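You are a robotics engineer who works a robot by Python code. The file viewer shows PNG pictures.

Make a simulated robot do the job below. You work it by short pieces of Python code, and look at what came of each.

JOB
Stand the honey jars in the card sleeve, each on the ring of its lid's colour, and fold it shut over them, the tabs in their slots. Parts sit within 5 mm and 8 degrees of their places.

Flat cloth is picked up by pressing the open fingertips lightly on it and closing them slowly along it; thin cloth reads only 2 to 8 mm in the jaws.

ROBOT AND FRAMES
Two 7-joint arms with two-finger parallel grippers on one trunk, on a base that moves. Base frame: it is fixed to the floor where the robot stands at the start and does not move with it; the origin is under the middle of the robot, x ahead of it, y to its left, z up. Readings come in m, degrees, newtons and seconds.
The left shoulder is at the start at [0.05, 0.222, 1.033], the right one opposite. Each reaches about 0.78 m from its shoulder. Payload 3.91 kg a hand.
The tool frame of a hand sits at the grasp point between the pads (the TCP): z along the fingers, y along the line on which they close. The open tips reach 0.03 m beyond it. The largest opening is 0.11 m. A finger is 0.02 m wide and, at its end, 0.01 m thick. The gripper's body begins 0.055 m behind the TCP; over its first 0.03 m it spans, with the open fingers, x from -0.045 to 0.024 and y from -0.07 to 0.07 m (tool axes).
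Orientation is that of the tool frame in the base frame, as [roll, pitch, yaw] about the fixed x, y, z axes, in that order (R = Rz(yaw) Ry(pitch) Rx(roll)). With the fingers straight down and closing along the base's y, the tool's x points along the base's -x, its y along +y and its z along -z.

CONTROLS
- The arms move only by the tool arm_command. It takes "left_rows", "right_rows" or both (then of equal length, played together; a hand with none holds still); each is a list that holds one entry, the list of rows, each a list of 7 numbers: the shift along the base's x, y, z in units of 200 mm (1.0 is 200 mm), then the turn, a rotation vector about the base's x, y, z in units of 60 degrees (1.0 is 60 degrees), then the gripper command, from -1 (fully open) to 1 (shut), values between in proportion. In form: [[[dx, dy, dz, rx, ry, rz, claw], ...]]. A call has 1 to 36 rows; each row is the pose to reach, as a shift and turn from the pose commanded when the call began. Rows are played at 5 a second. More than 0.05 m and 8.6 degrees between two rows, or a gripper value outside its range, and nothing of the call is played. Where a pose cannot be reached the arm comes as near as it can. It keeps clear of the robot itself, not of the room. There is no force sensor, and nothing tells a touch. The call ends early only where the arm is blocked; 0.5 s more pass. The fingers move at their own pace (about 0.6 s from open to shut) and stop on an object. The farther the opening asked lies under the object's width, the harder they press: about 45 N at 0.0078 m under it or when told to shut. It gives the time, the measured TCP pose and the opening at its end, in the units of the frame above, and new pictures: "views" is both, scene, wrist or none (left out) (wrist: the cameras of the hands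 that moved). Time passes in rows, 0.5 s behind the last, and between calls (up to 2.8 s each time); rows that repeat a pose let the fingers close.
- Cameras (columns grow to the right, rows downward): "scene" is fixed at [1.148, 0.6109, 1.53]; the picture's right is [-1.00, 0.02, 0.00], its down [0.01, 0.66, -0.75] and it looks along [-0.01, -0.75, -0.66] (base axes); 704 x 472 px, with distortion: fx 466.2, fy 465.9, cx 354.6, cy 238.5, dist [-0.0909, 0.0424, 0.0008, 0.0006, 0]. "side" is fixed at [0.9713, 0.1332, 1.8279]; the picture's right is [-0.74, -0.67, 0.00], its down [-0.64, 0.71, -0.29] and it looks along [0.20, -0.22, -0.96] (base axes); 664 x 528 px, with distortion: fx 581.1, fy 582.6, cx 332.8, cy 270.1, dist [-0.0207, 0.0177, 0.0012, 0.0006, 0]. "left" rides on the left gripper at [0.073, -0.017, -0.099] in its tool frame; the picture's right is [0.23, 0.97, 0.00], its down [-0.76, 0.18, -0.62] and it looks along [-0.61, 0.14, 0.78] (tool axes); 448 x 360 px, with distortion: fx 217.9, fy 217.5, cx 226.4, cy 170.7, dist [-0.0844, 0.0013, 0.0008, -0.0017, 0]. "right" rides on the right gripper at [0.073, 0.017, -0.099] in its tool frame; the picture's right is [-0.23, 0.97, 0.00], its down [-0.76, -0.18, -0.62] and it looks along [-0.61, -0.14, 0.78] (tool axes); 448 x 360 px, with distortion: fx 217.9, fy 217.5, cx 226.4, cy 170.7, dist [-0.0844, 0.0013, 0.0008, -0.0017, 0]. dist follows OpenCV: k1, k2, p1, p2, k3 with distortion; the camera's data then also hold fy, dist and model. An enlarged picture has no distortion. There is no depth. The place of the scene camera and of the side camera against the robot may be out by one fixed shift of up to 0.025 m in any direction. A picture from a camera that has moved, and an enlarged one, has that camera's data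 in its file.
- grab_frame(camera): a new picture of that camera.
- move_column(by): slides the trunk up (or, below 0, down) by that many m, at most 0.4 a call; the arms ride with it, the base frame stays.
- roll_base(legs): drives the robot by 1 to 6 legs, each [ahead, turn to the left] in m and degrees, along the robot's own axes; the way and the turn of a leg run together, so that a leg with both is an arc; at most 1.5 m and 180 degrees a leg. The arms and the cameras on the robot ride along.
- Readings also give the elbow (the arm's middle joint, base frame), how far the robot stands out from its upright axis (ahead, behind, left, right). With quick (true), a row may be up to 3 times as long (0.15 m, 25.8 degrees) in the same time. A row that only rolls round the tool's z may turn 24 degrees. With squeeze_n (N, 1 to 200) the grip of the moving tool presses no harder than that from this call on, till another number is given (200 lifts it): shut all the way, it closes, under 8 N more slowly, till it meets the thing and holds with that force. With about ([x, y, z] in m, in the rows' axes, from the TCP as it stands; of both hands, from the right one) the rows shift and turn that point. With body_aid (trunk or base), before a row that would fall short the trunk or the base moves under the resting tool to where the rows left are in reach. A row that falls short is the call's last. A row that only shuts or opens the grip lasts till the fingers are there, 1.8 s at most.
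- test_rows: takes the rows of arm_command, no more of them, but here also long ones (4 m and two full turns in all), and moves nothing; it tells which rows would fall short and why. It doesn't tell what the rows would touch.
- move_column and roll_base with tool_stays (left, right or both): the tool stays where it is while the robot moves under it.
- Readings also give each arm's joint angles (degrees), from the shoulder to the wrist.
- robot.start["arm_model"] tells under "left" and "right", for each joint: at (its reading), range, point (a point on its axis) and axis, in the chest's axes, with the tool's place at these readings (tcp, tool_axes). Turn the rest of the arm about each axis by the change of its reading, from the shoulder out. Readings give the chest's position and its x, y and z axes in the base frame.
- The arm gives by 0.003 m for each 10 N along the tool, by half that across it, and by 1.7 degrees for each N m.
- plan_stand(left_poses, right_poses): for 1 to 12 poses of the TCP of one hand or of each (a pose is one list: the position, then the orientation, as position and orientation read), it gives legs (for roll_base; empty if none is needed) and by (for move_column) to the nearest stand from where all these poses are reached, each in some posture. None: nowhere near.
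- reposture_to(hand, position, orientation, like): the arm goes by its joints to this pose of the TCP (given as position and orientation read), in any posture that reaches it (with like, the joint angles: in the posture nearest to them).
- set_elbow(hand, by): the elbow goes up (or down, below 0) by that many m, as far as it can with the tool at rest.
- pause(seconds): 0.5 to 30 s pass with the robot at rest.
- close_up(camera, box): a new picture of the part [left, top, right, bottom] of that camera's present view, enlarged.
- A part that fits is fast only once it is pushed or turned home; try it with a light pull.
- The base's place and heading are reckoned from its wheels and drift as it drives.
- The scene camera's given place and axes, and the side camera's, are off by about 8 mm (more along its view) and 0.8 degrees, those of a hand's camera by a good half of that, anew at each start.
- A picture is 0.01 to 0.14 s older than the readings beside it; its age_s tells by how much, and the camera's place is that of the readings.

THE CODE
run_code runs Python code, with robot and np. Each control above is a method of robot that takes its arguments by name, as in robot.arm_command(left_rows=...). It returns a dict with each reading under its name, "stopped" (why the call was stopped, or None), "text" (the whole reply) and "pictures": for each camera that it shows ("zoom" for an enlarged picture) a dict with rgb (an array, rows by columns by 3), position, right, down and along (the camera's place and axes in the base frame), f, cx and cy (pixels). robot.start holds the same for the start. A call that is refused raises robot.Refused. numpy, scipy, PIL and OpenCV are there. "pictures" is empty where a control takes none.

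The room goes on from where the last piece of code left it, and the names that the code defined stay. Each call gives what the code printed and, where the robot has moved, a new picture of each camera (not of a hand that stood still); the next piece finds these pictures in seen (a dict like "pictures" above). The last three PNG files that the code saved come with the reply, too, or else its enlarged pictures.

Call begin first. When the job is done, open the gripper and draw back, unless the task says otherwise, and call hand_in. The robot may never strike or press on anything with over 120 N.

Request:
begin()

```text
The code runs in /workdir/runs/start0.
t: 0.0
left_position: [0.3013, 0.1622, 1.0568]
left_orientation: [-179.9, 0.0, -179.9]
left_gripper_width: 0.1099
left_joint angles: [118.0, 46.4, -75.4, 118.2, -54.6, 109.4, -99.2]
left_elbow: [0.2424, 0.4257, 1.1412]
right_position: [0.3791, -0.5295, 1.0063]
right_orientation: [-180.0, -0.1, 180.0]
right_gripper_width: 0.1099
right_joint angles: [105.0, 2.7, 76.1, 78.6, 77.4, 105.5, 95.1]
right_elbow: [0.3362, -0.2538, 1.1127]
trunk travel left (down, up): [-0.275, 0.207]
robot x, y, heading: [-0.0007, 0.0008, 0.0]
stands out: [0.424, 0.293, 0.489, 0.599]
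chest position: [0.0012, 0.0002, 1.0328]
chest axes: [[1.0, 0.0, 0.0], [0.0, 1.0, 0.0], [0.0, 0.0, 1.0]]
at 0 s; pictures: scene, right, left, side
```

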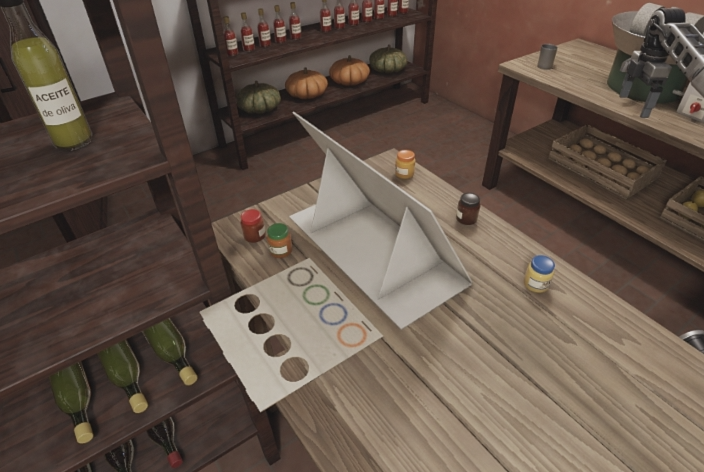

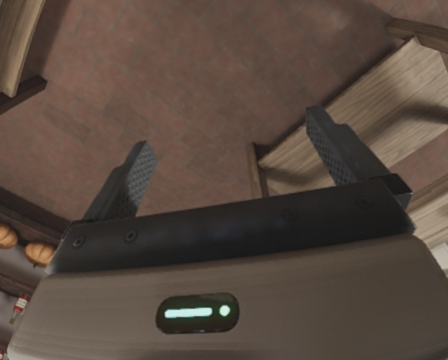

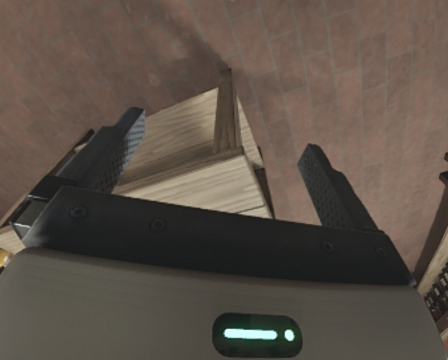

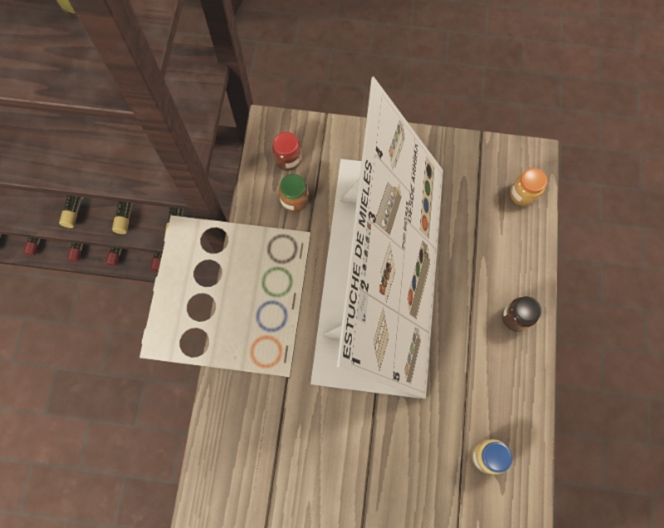

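```python
print(robot.start.keys())
print(robot.start['arm_model'])
for k,v in robot.start['pictures'].items(): print(k,{a:b for a,b in v.items() if a!='rgb'})
r=robot.close_up(camera='side',box=[320,70,460,240])
r=robot.close_up(camera='side',box=[310,220,450,400])
r=robot.close_up(camera='side',box=[130,190,330,390])
```

```text
dict_keys(['stopped', 'text', 't', 'left_position', 'left_orientation', 'left_gripper_width', 'left_joint angles', 'left_elbow', 'right_position', 'right_orientation', 'right_gripper_width', 'right_joint angles', 'right_elbow', 'trunk travel left (down, up)', 'robot x, y, heading', 'stands out', 'chest position', 'chest axes', 'pictures', 'arm_model'])
{'left': {'at': [118.02, 46.4, -75.36, 118.22, -54.59, 109.38, -99.21], 'range': [[-66.0, 170.0], [-23.0, 147.0], [-147.0, 147.0], [2.0, 144.0], [-164.0, 164.0], [-115.0, 115.0], [-172.0, 172.0]], 'point': [[0.05, 0.1578, 0.0], [0.05, 0.2222, 0.0], [0.1044, 0.2869, 0.0289], [0.2412, 0.4244, 0.1075], [0.2707, 0.3451, 0.1491], [0.3005, 0.1629, 0.2144], [0.3006, 0.1628, 0.1594]], 'axis': [[0.0, -1.0, 0.0], [-0.4698, 0.0, 0.8828], [-0.6088, -0.7242, -0.324], [0.6161, -0.1743, -0.7681], [-0.1525, 0.9304, -0.3334], [0.9868, 0.1618, 0.0004], [-0.0006, 0.0016, 1.0]], 'slides': [False, False, False, False, False, False, False], 'tcp': [0.3007, 0.1626, 0.0244], 'tool_axes': [[-1.0, -0.0019, -0.0006], [-0.0019, 1.0, -0.0016], [0.0006, -0.0016, -1.0]]}, 'right': {'at': [104.97, 2.66, 76.11, 78.64, 77.43, 105.47, 95.15], 'range': [[-66.0, 170.0], [-23.0, 147.0], [-147.0, 147.0], [2.0, 144.0], [-164.0, 164.0], [-115.0, 115.0], [-172.0, 172.0]], 'point': [[0.05, -0.1578, 0.0], [0.05, -0.2222, 0.0], [0.1362, -0.2264, 0.023], [0.3351, -0.2554, 0.0812], [0.3624, -0.341, 0.11], [0.3794, -0.529, 0.1622], [0.3794, -0.529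, 0.1072]], 'axis': [[0.0, -1.0, 0.0], [0.2584, 0.0, -0.966], [0.965, -0.0464, 0.2581], [0.2401, -0.2398, -0.9407], [0.0866, -0.9599, 0.2668], [0.996, 0.0898, 0.0], [0.0, -0.0001, -1.0]], 'slides': [False, False, False, False, False, False, False], 'tcp': [0.3793, -0.529, -0.0278], 'tool_axes': [[-1.0, -0.0001, 0.0], [-0.0001, 1.0, -0.0001], [0.0, -0.0001, -1.0]]}}
scene {'position': array([1.148 , 0.6109, 1.53  ]), 'right': array([-0.9999,  0.0157,  0.    ]), 'down': array([ 0.0103,  0.6582, -0.7528]), 'along': array([-0.0118, -0.7527, -0.6583]), 'f': 466.2, 'cx': 354.6, 'cy': 238.5, 'fy': 465.9, 'dist': array([-0.0909,  0.0424,  0.0008,  0.0006,  0.    ]), 'model': 'radial', 'age_s': 0.041}
right {'position': array([ 0.3047, -0.5117,  1.1029]), 'right': array([2.265e-01, 9.740e-01, 4.000e-04]), 'down': array([ 0.7613, -0.1773,  0.6236]), 'along': array([ 0.6075, -0.1409, -0.7818]), 'f': 217.9, 'cx': 226.4, 'cy': 170.7, 'fy': 217.5, 'dist': array([-0.0844,  0.0013,  0.0008, -0.0017,  0.    ]), 'model': 'radial', 'age_s': 0.048}
left {'position': array([0.2279, 0.1459, 1.1564]), 'right': array([-0.2295,  0.9733, -0.0033]), 'down': array([0.7596, 0.1813, 0.6247]), 'along': array([ 0.6086,  0.141 , -0.7808]), 'f': 217.9, 'cx': 226.4, 'cy': 170.7, 'fy': 217.5, 'dist': array([-0.0844,  0.0013,  0.0008, -0.0017,  0.    ]), 'model': 'radial', 'age_s': 0.034}
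side {'position': array([0.9713, 0.1332, 1.8279]), 'right': array([-0.7408, -0.6717,  0.    ]), 'down': array([-0.6423,  0.7084, -0.2925]), 'along': array([ 0.1965, -0.2167, -0.9563]), 'f': 581.1, 'cx': 332.8, 'cy': 270.1, 'fy': 582.6, 'dist': array([-0.0207,  0.0177,  0.0012,  0.0006,  0.    ]), 'model': 'radial', 'age_s': 0.099}
at 0 s; pictures: 002_zoom.png, 003_zoom.png, 004_zoom.png
```

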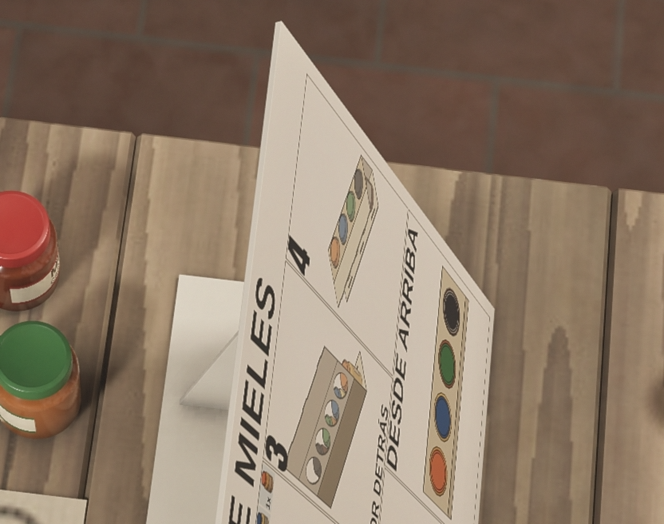

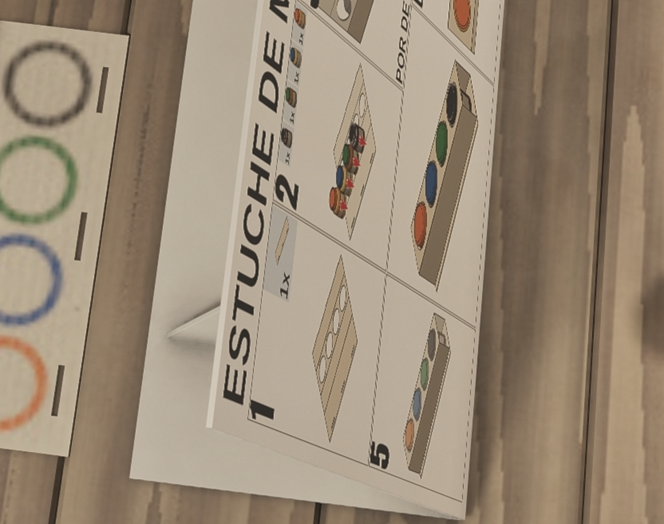

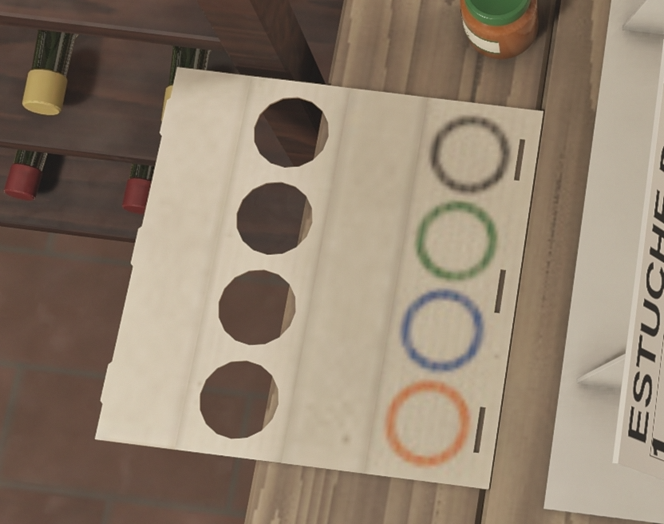

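```python
import cv2, numpy as np
from PIL import Image
from scipy.spatial.transform import Rotation as Rot
np.set_printoptions(precision=4,suppress=True)
def ray(c,u,v):
    K=np.array([[c['f'],0,c['cx']],[0,c.get('fy',c['f']),c['cy']],[0,0,1]],float)
    d=c.get('dist',None)
    d=np.zeros(5) if d is None else np.array(d,float)
    p=cv2.undistortPointsIter(np.array([[[u,v]]],float),K,d,None,None,(3,100,1e-9))[0,0]
    w=p[0]*np.array(c['right'])+p[1]*np.array(c['down'])+np.array(c['along'])
    return np.array(c['position'],float),w/np.linalg.norm(w)
def proj(c,P):
    P=np.atleast_2d(np.array(P,float))-np.array(c['position'])
    Q=np.stack([P@np.array(c['right']),P@np.array(c['down']),P@np.array(c['along'])],1)
    K=np.array([[c['f'],0,c['cx']],[0,c.get('fy',c['f']),c['cy']],[0,0,1]],float)
    d=c.get('dist',None)
    d=np.zeros(5) if d is None else np.array(d,float)
    return cv2.projectPoints(Q,np.zeros(3),np.zeros(3),K,d)[0][:,0]
def onz(c,u,v,z):
    o,d=ray(c,u,v); return o+d*(z-o[2])/d[2]
def tri(*obs):
    A=np.zeros((3,3));b=np.zeros(3);rs=[]
    for c,u,v in obs:
        o,d=ray(c,u,v);M=np.eye(3)-np.outer(d,d);A+=M;b+=M@o;rs.append((o,M))
    p=np.linalg.solve(A,b)
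    return p,[round(float(np.linalg.norm(M@(p-o))),4) for o,M in rs]
S0=robot.start['pictures']
sc,sd=S0['scene'],S0['side']
pts={'red':((251,217),(286,146)),'green':((277,232),(293,187)),'orange':((405,156),(533,181)),'black':((470,200),(526,311)),'blue':((543,264),(497,457)),
'cardA':((308,259),(310,232)),'cardB':((382,338),(289,376)),'cardC':((262,411),(141,358)),'cardD':((200,313),(171,217)),
'tabC1':((396,149),(559,140)),'tabC2':((212,223),(251,105)),'standtop1':((294,113),(373,78)),'standtop2':((431,211),(338,365)),'standb':((472,284),(426,397)),'standb2':((402,328),(312,384))}
for k,(a,b) in pts.items(): print(k,tri((sc,*a),(sd,*b)))
Image.fromarray(sc['rgb']).resize((1408,944),Image.LANCZOS).save('a.png')
Image.fromarray(sd['rgb']).resize((1328,1056),Image.LANCZOS).save('b.png')
```

```text
red (array([ 1.3705, -0.1904,  0.8995]), [0.0086, 0.0086])
green (array([ 1.3078, -0.1415,  0.8966]), [0.0082, 0.0082])
orange (array([ 1.0064, -0.431 ,  0.9023]), [0.0051, 0.0051])
black (array([ 0.8773, -0.2345,  0.9045]), [0.0043, 0.0043])
blue (array([ 0.7757, -0.0229,  0.9059]), [0.0031, 0.0031])
cardA (array([ 1.244 , -0.1132,  0.8436]), [0.0082, 0.0082])
cardB (array([1.0969, 0.0989, 0.8462]), [0.0065, 0.0065])
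cardC (array([1.2958, 0.244 , 0.8574]), [0.0094, 0.0094])
cardD (array([1.4452, 0.0358, 0.8481]), [0.0117, 0.0117])
tabC1 (array([ 1.019 , -0.5665,  0.8457]), [0.0093, 0.0093])
tabC2 (array([ 1.4789, -0.2158,  0.8704]), [0.0201, 0.0201])
standtop1 (array([ 1.267 , -0.2871,  1.0973]), [0.0077, 0.0077])
standtop2 (array([1.0286, 0.0569, 1.1007]), [0.0046, 0.0046])
standb (array([ 0.9067, -0.0284,  0.8477]), [0.0051, 0.0051])
standb2 (array([1.0593, 0.083 , 0.8535]), [0.0059, 0.0059])
at 0 s; pictures: a.png, b.png
```

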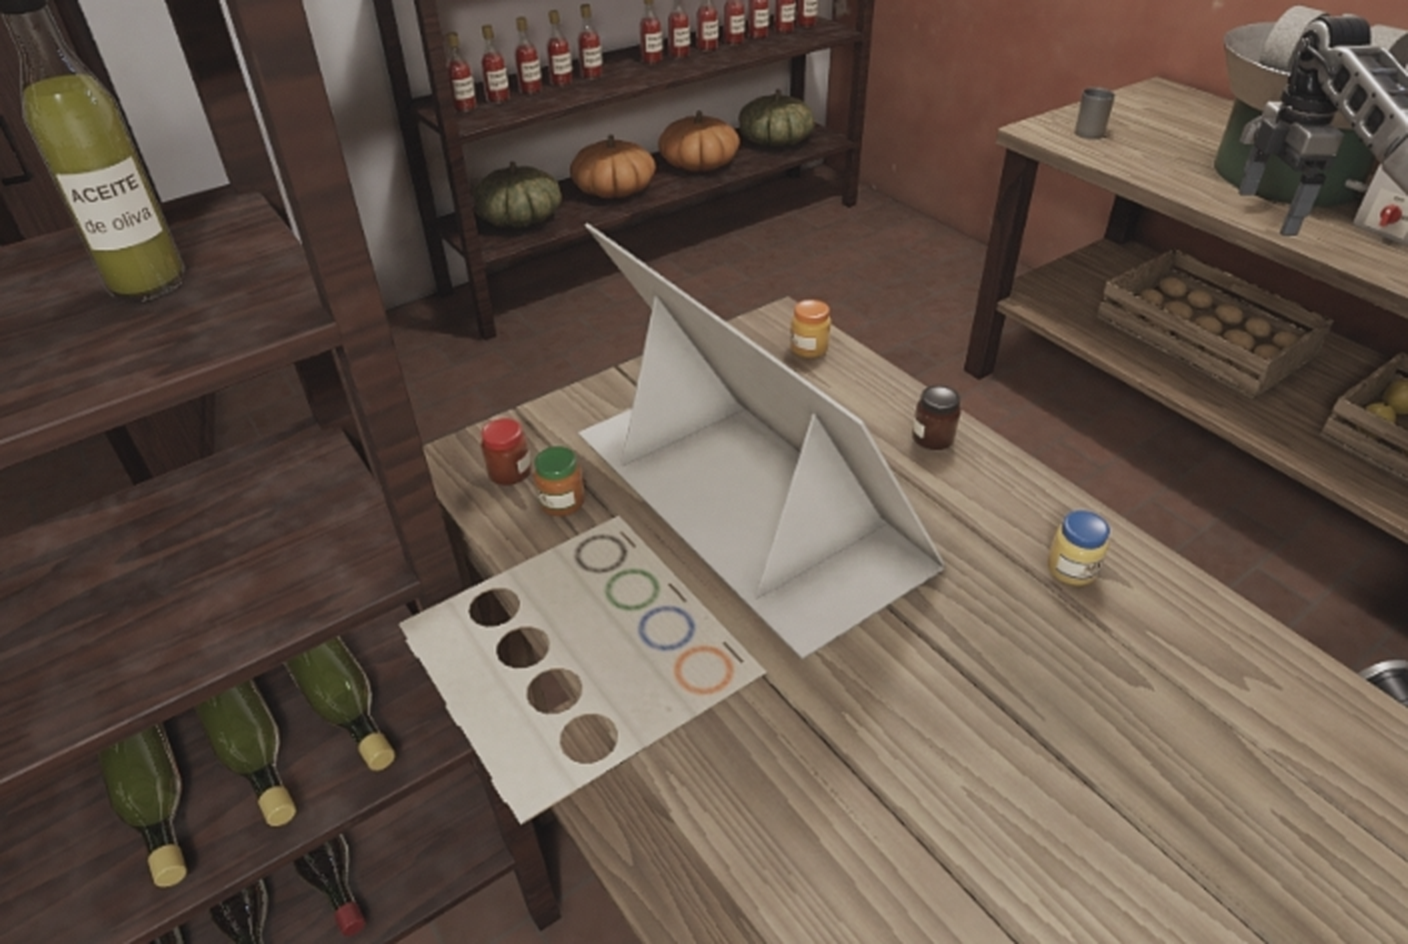

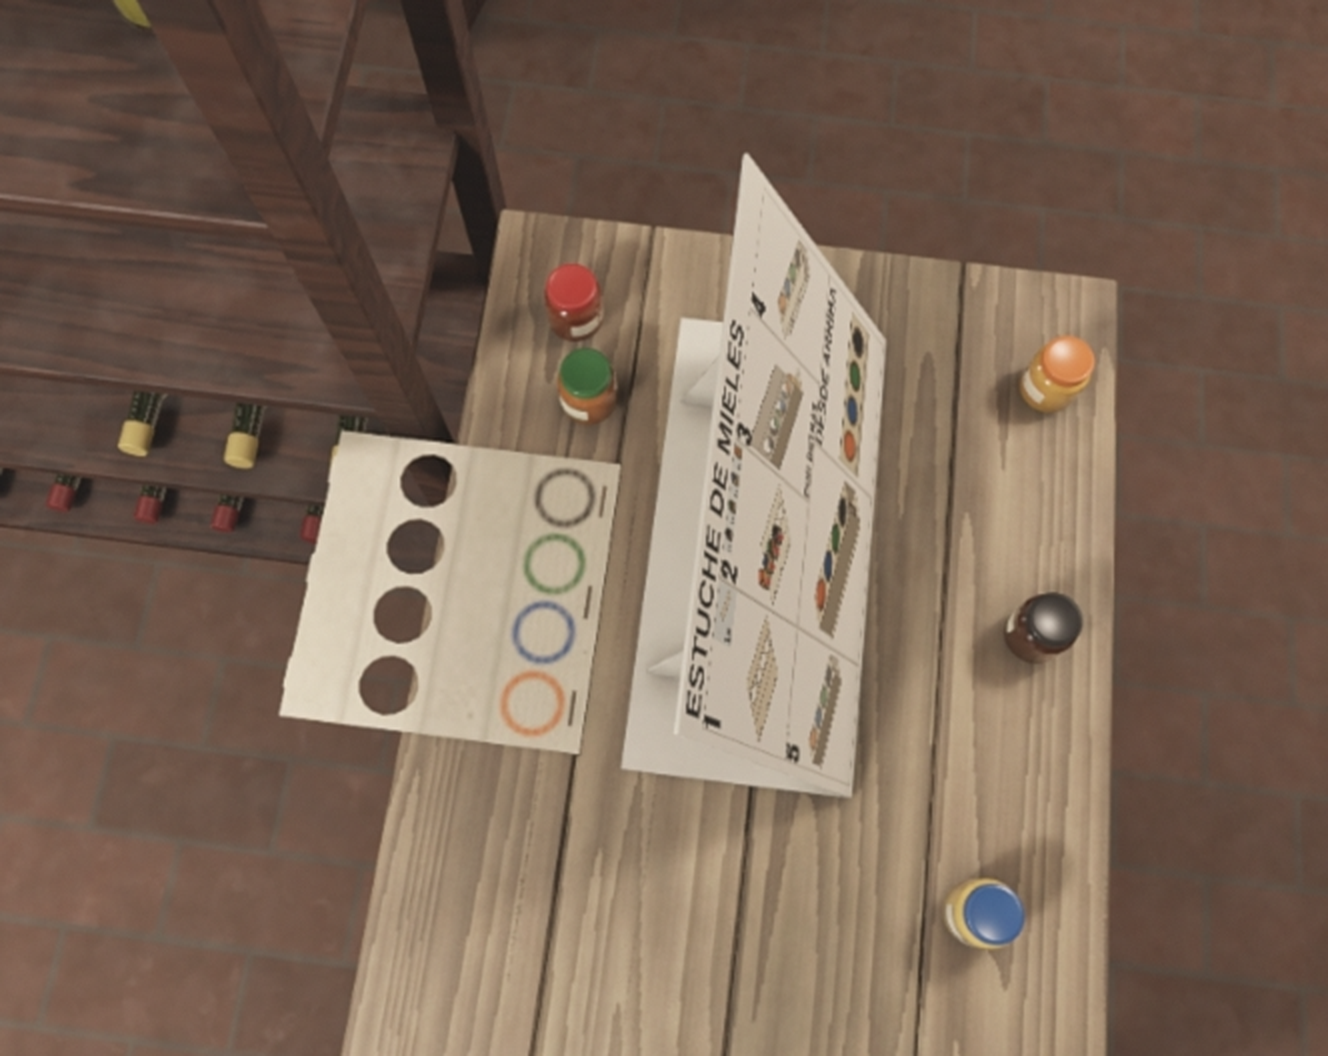

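```python
ST={'r':robot.start}
def RfromO(o): return Rot.from_euler('xyz',o,degrees=True).as_matrix()
def OfromR(R): return Rot.from_matrix(R).as_euler('xyz',degrees=True)
CMD={}
GR={'left':-1.0,'right':-1.0}
def sync(r,hands=('left','right')):
    for h in hands: CMD[h]=(np.array(r[h+'_position'],float),RfromO(r[h+'_orientation']))
def upd(r):
    if 'left_position' in r: ST['r']=r
    return r
sync(robot.start)
def show(r=None):
    r=r or ST['r']
    print('t',r['t'],'stopped',r['stopped'],'base',r['robot x, y, heading'],'chest',r['chest position'],'out',r['stands out'])
    for h in('left','right'): print(h,r[h+'_position'],r[h+'_orientation'],'w',r[h+'_gripper_width'],'q',r[h+'_joint angles'],'elb',r[h+'_elbow'])
def interp(p0,R0,p1,R1,ds=0.035,da=7.5,n=None):
    rv=Rot.from_matrix(R1@R0.T).as_rotvec()
    if n is None: n=max(1,int(np.ceil(max(np.linalg.norm(p1-p0)/ds,np.degrees(np.linalg.norm(rv))/da))))
    return [(p0+(p1-p0)*i/n,Rot.from_rotvec(rv*i/n).as_matrix()@R0) for i in range(1,n+1)]
def torows(h,poses,grips):
    p0,R0=CMD[h]
    return [[*((p-p0)/0.2).tolist(),*(np.degrees(Rot.from_matrix(R@R0.T).as_rotvec())/60).tolist(),float(g)] for (p,R),g in zip(poses,grips)]
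def play(L=None,Rr=None,gl=None,gr=None,views=None,**kw):
    P={'left':L,'right':Rr};G={'left':gl,'right':gr}
    n=max(len(v) for v in P.values() if v is not None)
    for h in P:
        if P[h] is None: continue
        P[h]=list(P[h])+[P[h][-1]]*(n-len(P[h]))
        g=G[h]
        if g is None: g=GR[h]
        G[h]=[g]*n if np.isscalar(g) else list(g)+[g[-1]]*(n-len(g))
    for s in range(0,n,36):
        a={}
        for h in P:
            if P[h] is not None: a[h+'_rows']=[torows(h,P[h][s:s+36],G[h][s:s+36])]
        if views and s+36>=n: a['views']=views
        r=upd(robot.arm_command(**a,**kw))
        bad=False
        for h in P:
            if P[h] is None: continue
            CMD[h]=P[h][s:s+36][-1];GR[h]=G[h][s:s+36][-1]
            e=np.linalg.norm(CMD[h][0]-r[h+'_position']);ea=np.degrees(Rot.from_matrix(CMD[h][1]@RfromO(r[h+'_orientation']).T).magnitude())
            if e>0.003 or ea>1.5: print('  dev',h,round(e,4),round(ea,1))
        if r['stopped']:
            print('STOPPED',r['stopped']);print(r['text']);sync(r,[h for h in P if P[h] is not None]);raise RuntimeError('stopped')
    return r
def path(h,*wps,ds=0.035,da=7.5):
    p0,R0=CMD[h];out=[]
    for w in wps:
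        p,R=w
        p=p0 if p is None else np.array(p,float);R=R0 if R is None else R
        out+=interp(p0,R0,p,R,ds,da);p0,R0=p,R
    return out
def go(h,*wps,g=None,ds=0.035,da=7.5,hold=0,**kw):
    ps=path(h,*wps,ds=ds,da=da);ps+=[ps[-1]]*hold
    return play(L=ps,gl=g,**kw) if h=='left' else play(Rr=ps,gr=g,**kw)
def test(h,*wps):
    ps=path(h,*wps,ds=0.1,da=20)
    r=robot.test_rows(**{h+'_rows':[torows(h,ps,[GR[h]]*len(ps))]});return r['text']
def Rz(d): return Rot.from_euler('z',d,degrees=True).as_matrix()
def Ry(d): return Rot.from_euler('y',d,degrees=True).as_matrix()
def Rx(d): return Rot.from_euler('x',d,degrees=True).as_matrix()
RD=np.diag([-1.,1,-1])
def Rt(yaw,tilt=0,roll=0): # tilt>0: fingers swing forward (toward yaw direction)
    return Rz(yaw)@Ry(-tilt)@RD@Rz(roll)
print(Rt(0,30))
print(test('left',([0.36,0.15,1.2],Rt(10,25))))
print(test('right',([0.45,-0.35,1.2],Rt(25,25))))
```

```text
[[-0.866  0.     0.5  ]
 [ 0.     1.     0.   ]
 [-0.5    0.    -0.866]]
every row is in reach
every row is in reach
at 0 s; pictures: scene, side
```

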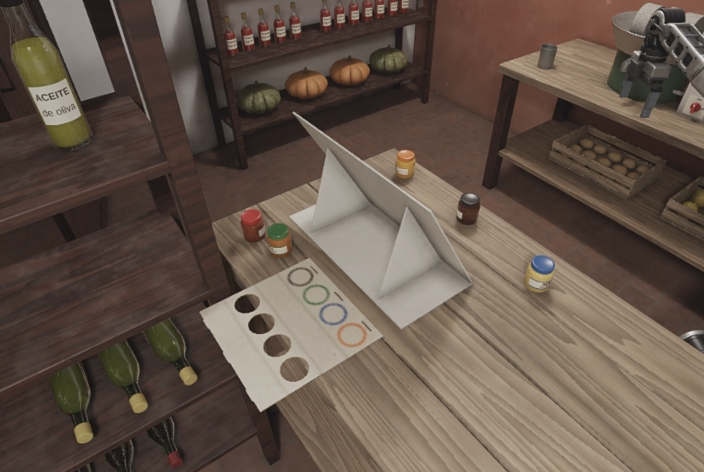

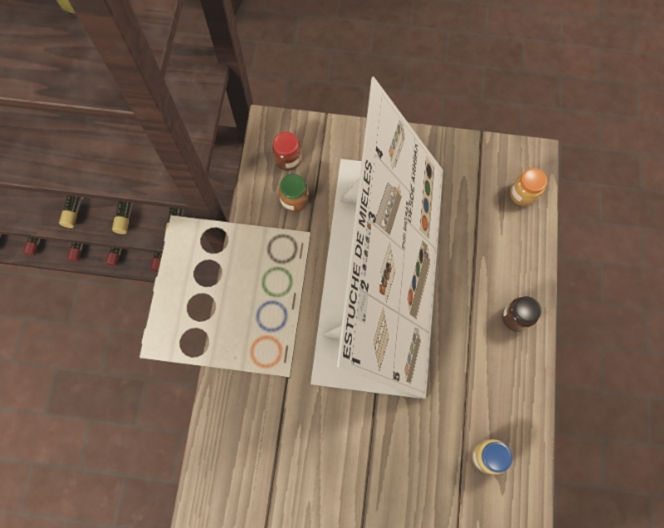

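```python
r=play(L=path('left',([0.36,0.15,1.2],Rt(10,25))),Rr=path('right',([0.5,-0.4,1.15],Rt(35,25))),views='wrist');show()
```

```text
dev right 0.004 0.2
t 1.9 stopped None base [-0.0007, 0.0008, 0.0] chest [0.0012, 0.0002, 1.0324] out [0.555, 0.293, 0.441, 0.501]
left [0.3604, 0.1527, 1.2008] [179.8, 25.1, -170.0] w 0.1099 q [147.7, 35.7, -92.5, 96.4, -63.2, 107.2, -107.9] elb [0.1857, 0.38, 1.2456]
right [0.5006, -0.4005, 1.1461] [179.9, 24.9, -144.9] w 0.1099 q [132.0, -3.4, 100.1, 58.8, 75.8, 105.0, 94.6] elb [0.2789, -0.224, 1.2288]
at 2 s; pictures: scene, right, left, side
```

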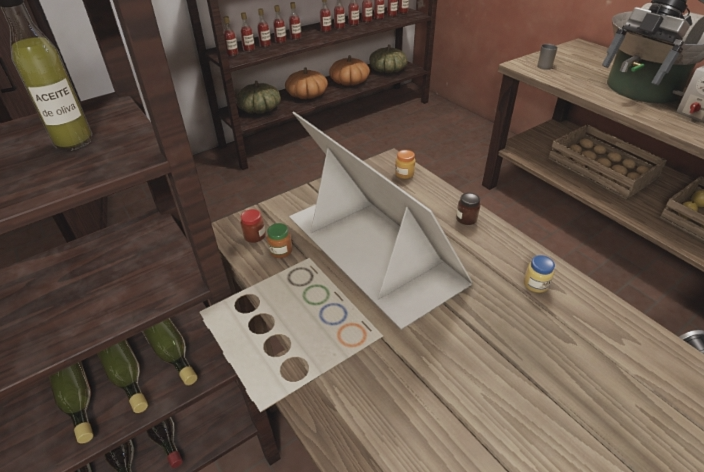

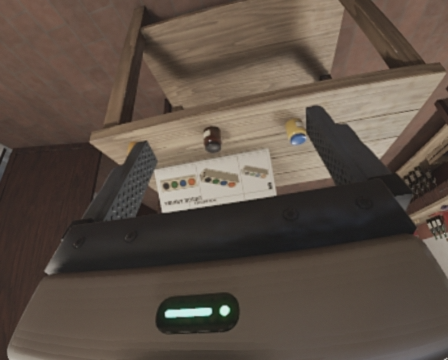

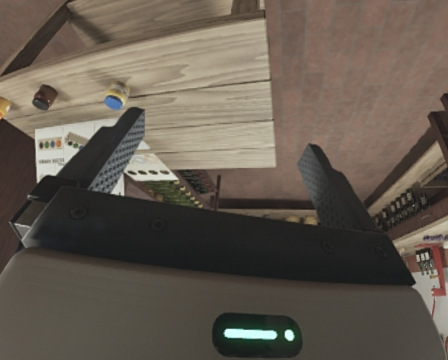

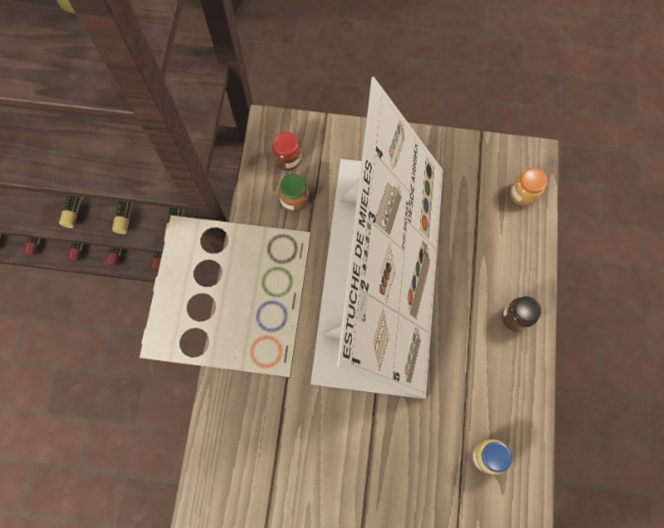

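```python
print(test('left',([0.42,0.15,1.25],Rt(10,65))))
print(test('right',([0.62,-0.42,1.12],Rt(35,60))))
r=play(L=path('left',([0.42,0.15,1.25],Rt(10,65))),Rr=path('right',([0.62,-0.42,1.12],Rt(35,60))),views='wrist');show()
```

```text
every row is in reach
every row is in reach
t 3.6 stopped None base [-0.0007, 0.0008, 0.0] chest [0.0013, 0.0001, 1.0327] out [0.683, 0.293, 0.447, 0.57]
left [0.4197, 0.15, 1.2512] [179.6, 65.0, -170.6] w 0.1099 q [151.2, 37.3, -96.1, 108.8, -98.1, 91.6, -103.8] elb [0.1713, 0.3895, 1.2505]
right [0.62, -0.4196, 1.1192] [179.9, 60.1, -145.0] w 0.1099 q [124.5, 12.0, 117.3, 46.2, 102.6, 87.0, 94.1] elb [0.2954, -0.2993, 1.1872]
at 4 s; pictures: scene, right, left, side
```

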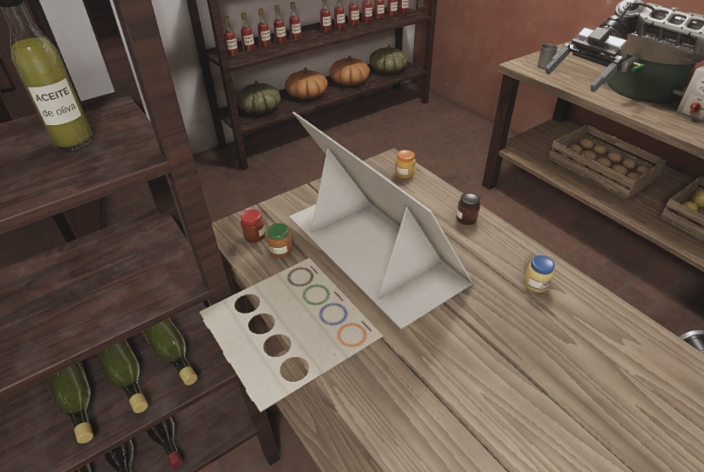

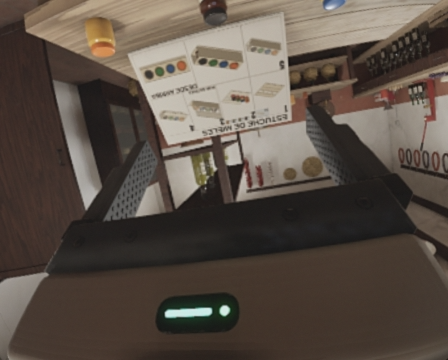

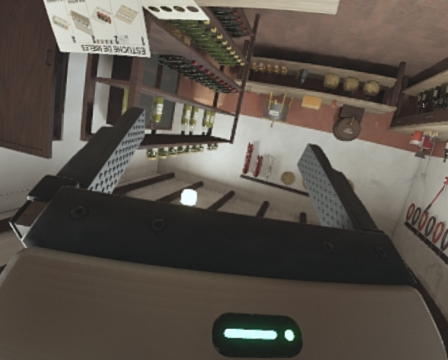

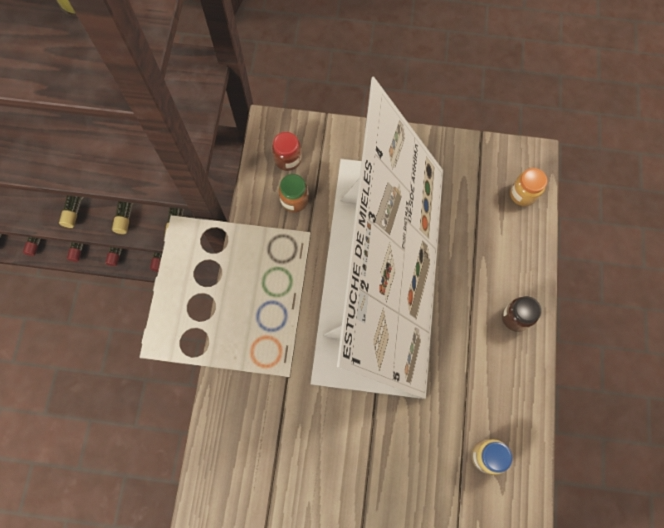

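```python
def zoom(cam,box,name=None,rot=False,scale=2):
    r=robot.close_up(camera=cam,box=[int(round(x)) for x in box]);c=r['pictures']['zoom']
    if name:
        im=Image.fromarray(c['rgb'])
        if rot: im=im.rotate(180)
        if scale!=1: im=im.resize((int(im.width*scale),int(im.height*scale)),Image.LANCZOS)
        im.save(name)
    return c
V1=dict(seen)
zoom('right',[205,45,295,135],'a.png',True)
zoom('right',[135,65,225,150],'b.png',True)
c=zoom('right',[125,10,290,100],'c.png',True)
print({a:b for a,b in c.items() if a!='rgb'},c['rgb'].shape)
```

```text
{'position': array([ 0.5095, -0.4773,  1.1032]), 'right': array([-0.464 ,  0.8634,  0.1984]), 'down': array([-0.0298, -0.2389,  0.9706]), 'along': array([0.8854, 0.4444, 0.1366]), 'f': 550.5, 'cx': 275.7, 'cy': 489.3, 'age_s': 0.027} (358, 448, 3)
at 4 s; pictures: a.png, b.png, c.png
```

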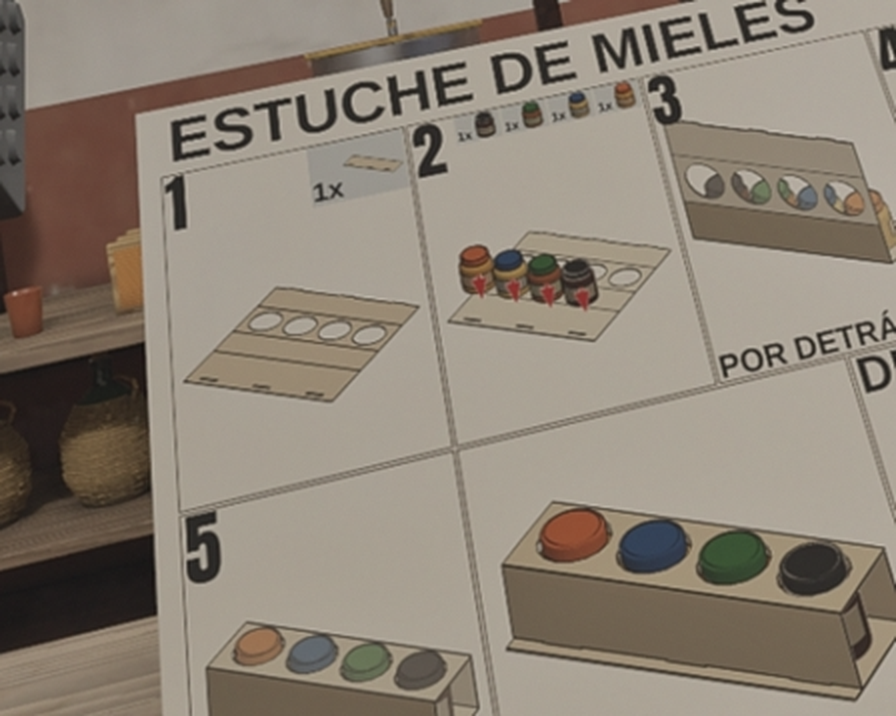

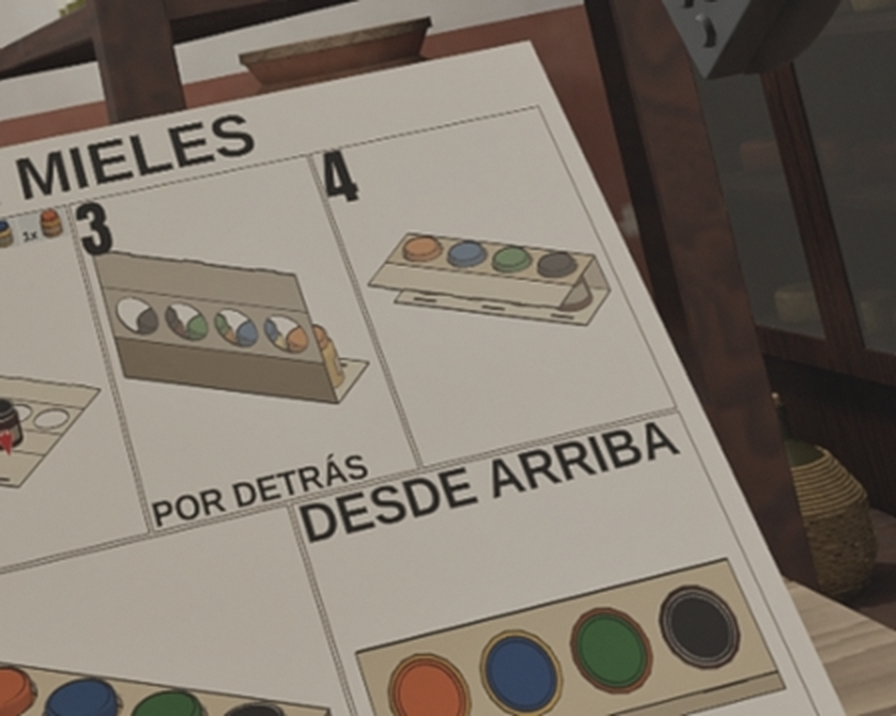

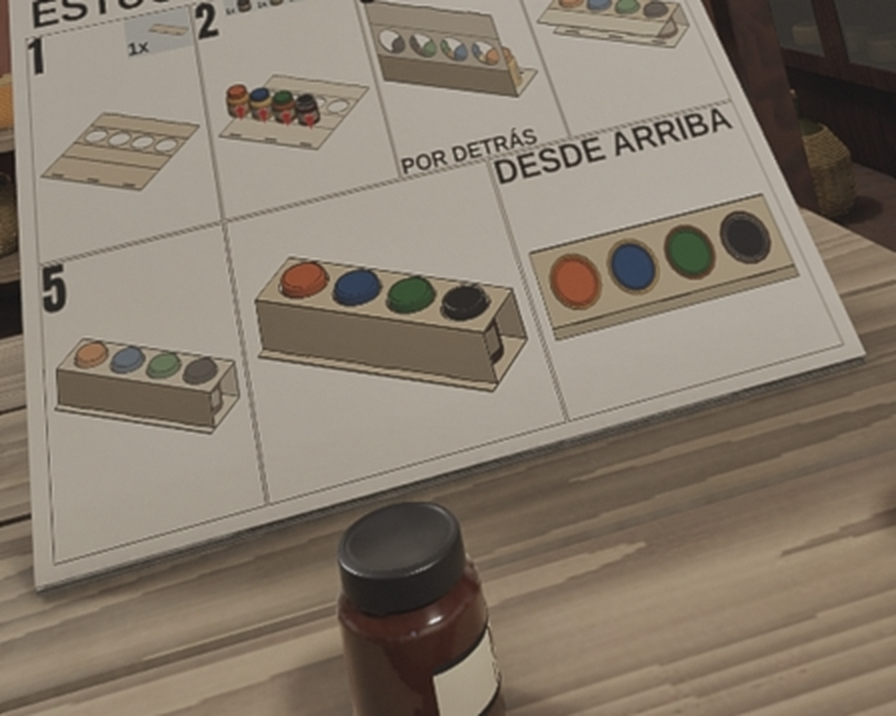

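```python
SURV=[]
for yaw,tilt,p in [(25,40,[0.42,0.2,1.3]),(65,35,[0.36,0.33,1.3]),(105,30,[0.25,0.45,1.25])]:
    t=test('left',(p,Rt(yaw,tilt)));print(t)
    if 'every row' in t:
        r=go('left',(p,Rt(yaw,tilt)),views='wrist');SURV.append(r['pictures']['left'])
show()
Image.fromarray(np.vstack([c['rgb'][:230][::-1,::-1] for c in SURV])).resize((896,460*len(SURV)),Image.LANCZOS).save('a.png')
```

```text
every row is in reach
left hand would fall short: row 3 (row 3: joint 1, 6 at its end (1 is at the shoulder); short by 0.032 m and 9.0 degrees; the last pose is in reach with the trunk moved by 0.05 m; with body_aid the robot looks for a place from which the rows are in reach)
left hand would fall short: row 2, 3, 4, 5 (row 2: joint 1, 6 at its end (1 is at the shoulder); short by 0.015 m and 4.0 degrees; another posture of the arm reaches the last pose; with body_aid the robot looks for a place from which the rows are in reach)
t 5.0 stopped None base [-0.0007, 0.0008, 0.0] chest [0.0012, 0.0002, 1.0327] out [0.683, 0.293, 0.408, 0.57]
left [0.4188, 0.1993, 1.2998] [179.8, 40.0, -155.0] w 0.1099 q [152.1, 27.4, -96.9, 73.7, -81.8, 111.9, -116.8] elb [0.18, 0.3412, 1.2739]
right [0.6197, -0.4194, 1.1193] [-180.0, 60.1, -145.0] w 0.1099 q [124.6, 12.0, 117.3, 46.2, 102.6, 87.1, 94.1] elb [0.2927, -0.2996, 1.1881]
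at 5 s; pictures: scene, left, side, a.png
```

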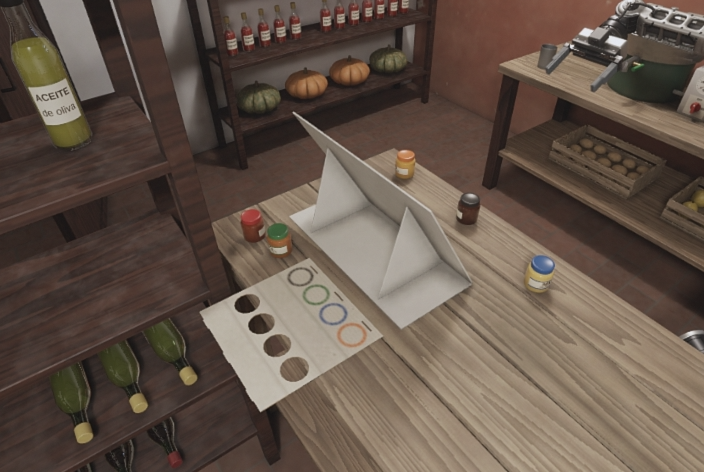

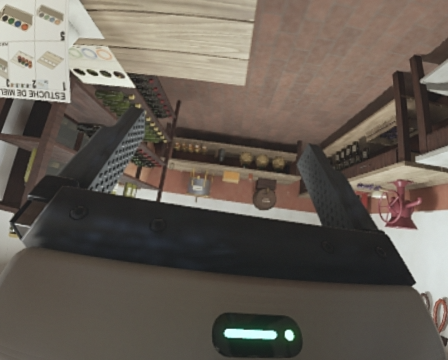

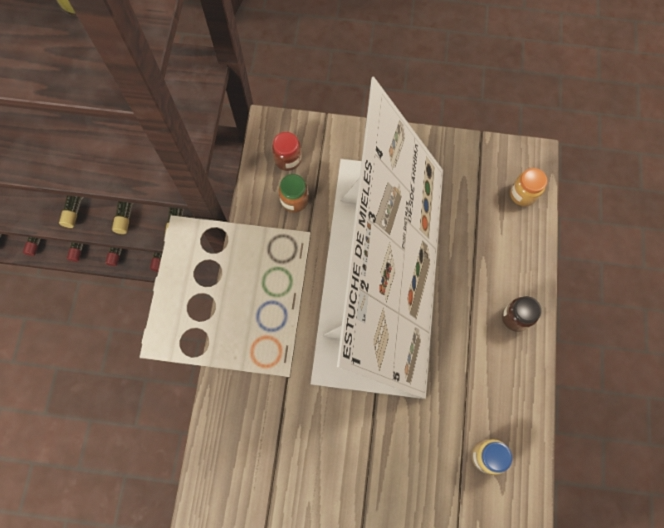

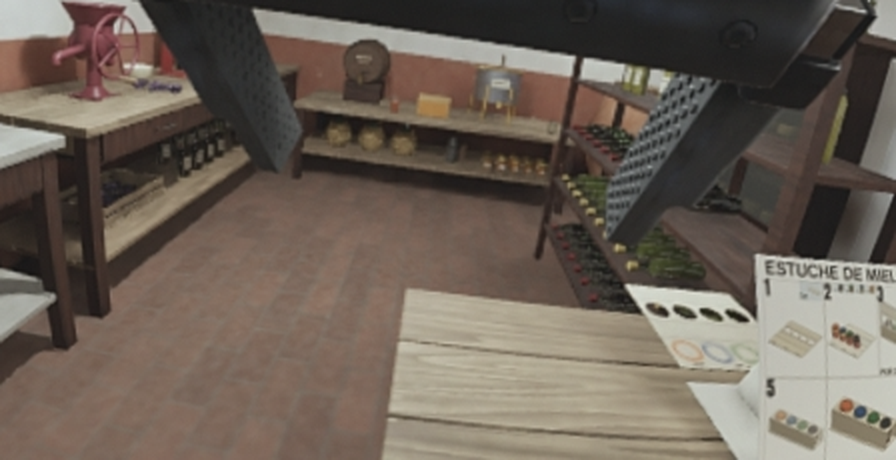

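```python
SURV+= [V1['left']]
new=[]
for yaw,tilt,p in [(40,10,[0.36,0.25,1.15]),(75,25,[0.36,0.4,1.12]),(110,20,[0.28,0.52,1.08])]:
    t=test('left',(p,Rt(yaw,tilt)));print(t)
    if 'every row' in t:
        r=go('left',(p,Rt(yaw,tilt)),views='wrist');new.append(r['pictures']['left'])
SURV+=new
show()
Image.fromarray(np.vstack([c['rgb'][:230][::-1,::-1] for c in new])).resize((896,460*len(new)),Image.LANCZOS).save('a.png')
```

```text
every row is in reach
every row is in reach
left hand would fall short: row 1, 2 (row 1: joint 1, 6 at its end (1 is at the shoulder); short by 0.049 m and 12.0 degrees; another posture of the arm reaches the last pose; with body_aid the robot looks for a place from which the rows are in reach)
t 8.2 stopped None base [-0.0007, 0.0008, 0.0] chest [0.0013, 0.0002, 1.0324] out [0.683, 0.293, 0.54, 0.57]
left [0.359, 0.4006, 1.12] [179.9, 24.8, -104.9] w 0.1099 q [163.4, 58.4, -131.4, 101.7, -78.2, 115.5, -78.6] elb [0.1082, 0.4658, 1.1916]
right [0.6198, -0.4197, 1.1191] [179.9, 60.1, -145.1] w 0.1099 q [124.6, 12.0, 117.3, 46.1, 102.6, 87.1, 94.1] elb [0.2924, -0.3015, 1.1895]
at 8 s; pictures: scene, left, side, a.png
```

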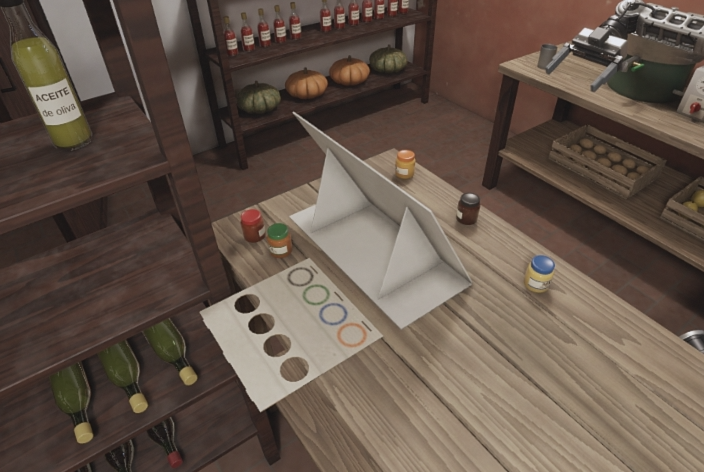

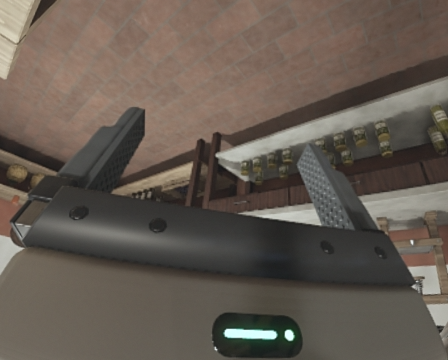

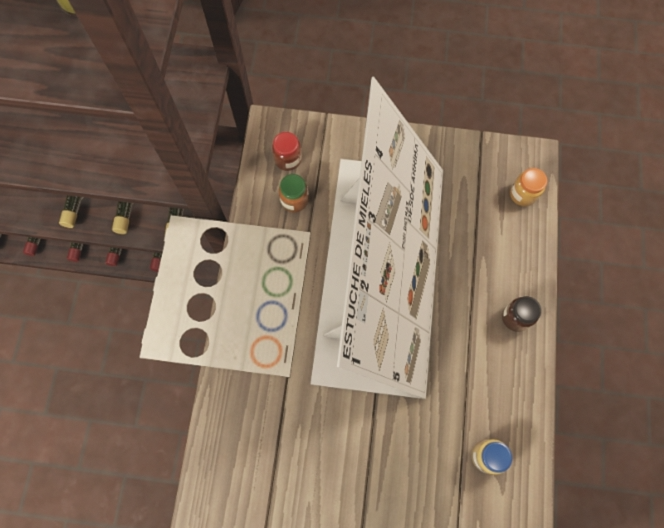

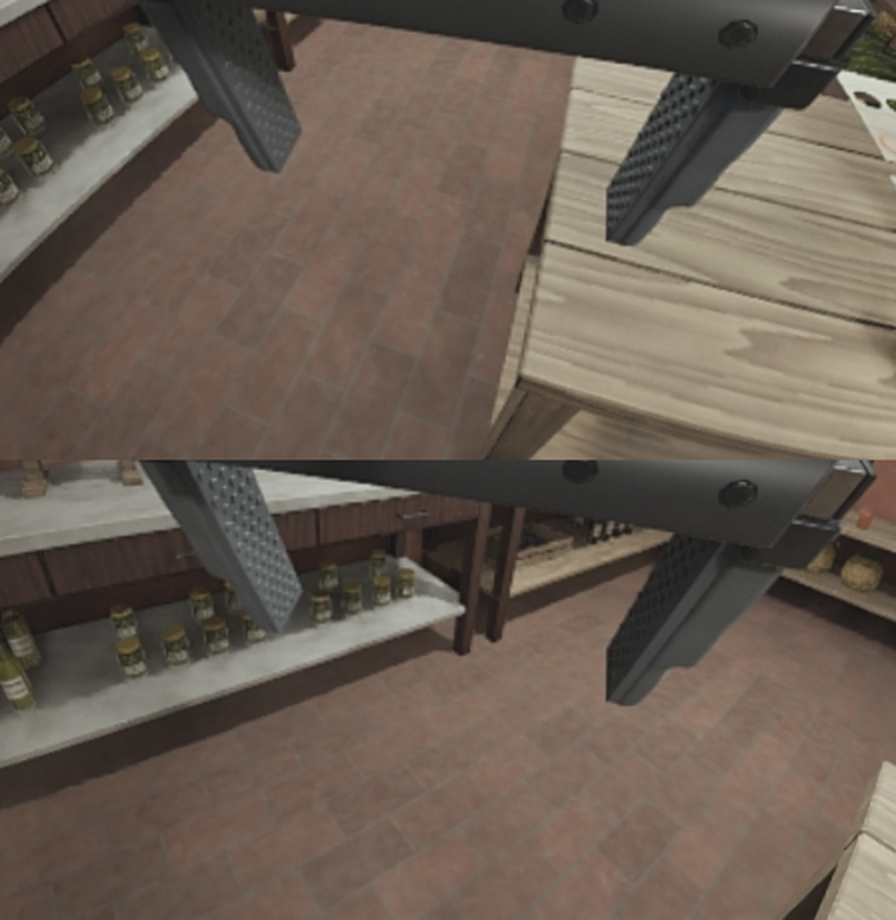

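```python
TH=35.0
eb=np.array([np.cos(np.radians(TH)),np.sin(np.radians(TH)),0]);ea=np.array([-eb[1],eb[0],0]);ez=np.array([0,0,1.])
def W(b,a,z): return b*eb+a*ea+z*ez
def T(p): p=np.array(p,float);return np.stack([p@eb,p@ea,p@ez],-1)
def ortho(c,z,br,ar,res,grid=0.1,mask=None,lab=True):
    bs=np.arange(br[0],br[1],res);as_=np.arange(ar[1],ar[0],-res)
    B,A=np.meshgrid(bs,as_)
    P=B[...,None]*eb+A[...,None]*ea+z*ez
    Pf=P.reshape(-1,3);uv=proj(c,Pf)
    Q=Pf-c['position'];dep=Q@c['along']
    ok=(dep>0)&(np.hypot(Q@c['right'],Q@c['down'])<1.6*dep)
    uv[~ok]=-10
    im=cv2.remap(c['rgb'],uv[:,0].reshape(B.shape).astype('f4'),uv[:,1].reshape(B.shape).astype('f4'),cv2.INTER_CUBIC)
    if grid: drawgrid(im,br,ar,res,grid)
    return im
def drawgrid(im,br,ar,res,grid):
    for b in np.arange(np.ceil(br[0]/grid)*grid,br[1],grid):
        x=int(round((b-br[0])/res));im[::3,min(x,im.shape[1]-1)]=(0,255,255);cv2.putText(im,'%.2f'%b,(x+2,12),0,0.38,(255,255,0),1)
    for a in np.arange(np.ceil(ar[0]/grid)*grid,ar[1],grid):
        y=int(round((ar[1]-a)/res));im[min(y,im.shape[0]-1),::3]=(0,255,255);cv2.putText(im,'%.2f'%a,(2,y-2),0,0.38,(255,255,0),1)
br,ar=(-1,4),(-2.5,2.0)
Image.fromarray(np.hstack([ortho(SURV[0],0,br,ar,0.007,0.5),ortho(SURV[3],0,br,ar,0.007,0.5)])).save('a.png')
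Image.fromarray(np.hstack([ortho(sc,0,br,ar,0.007,0.5),ortho(sd,0,br,ar,0.007,0.5)])).save('b.png')
br,ar=(0.4,1.5),(-1.15,0.15)
Image.fromarray(np.hstack([ortho(sd,0.845,br,ar,0.002,0.1),ortho(sc,0.845,br,ar,0.002,0.1),ortho(SURV[2],0.845,br,ar,0.002,0.1)])).save('c.png')
```

```text
at 8 s; pictures: a.png, b.png, c.png
```

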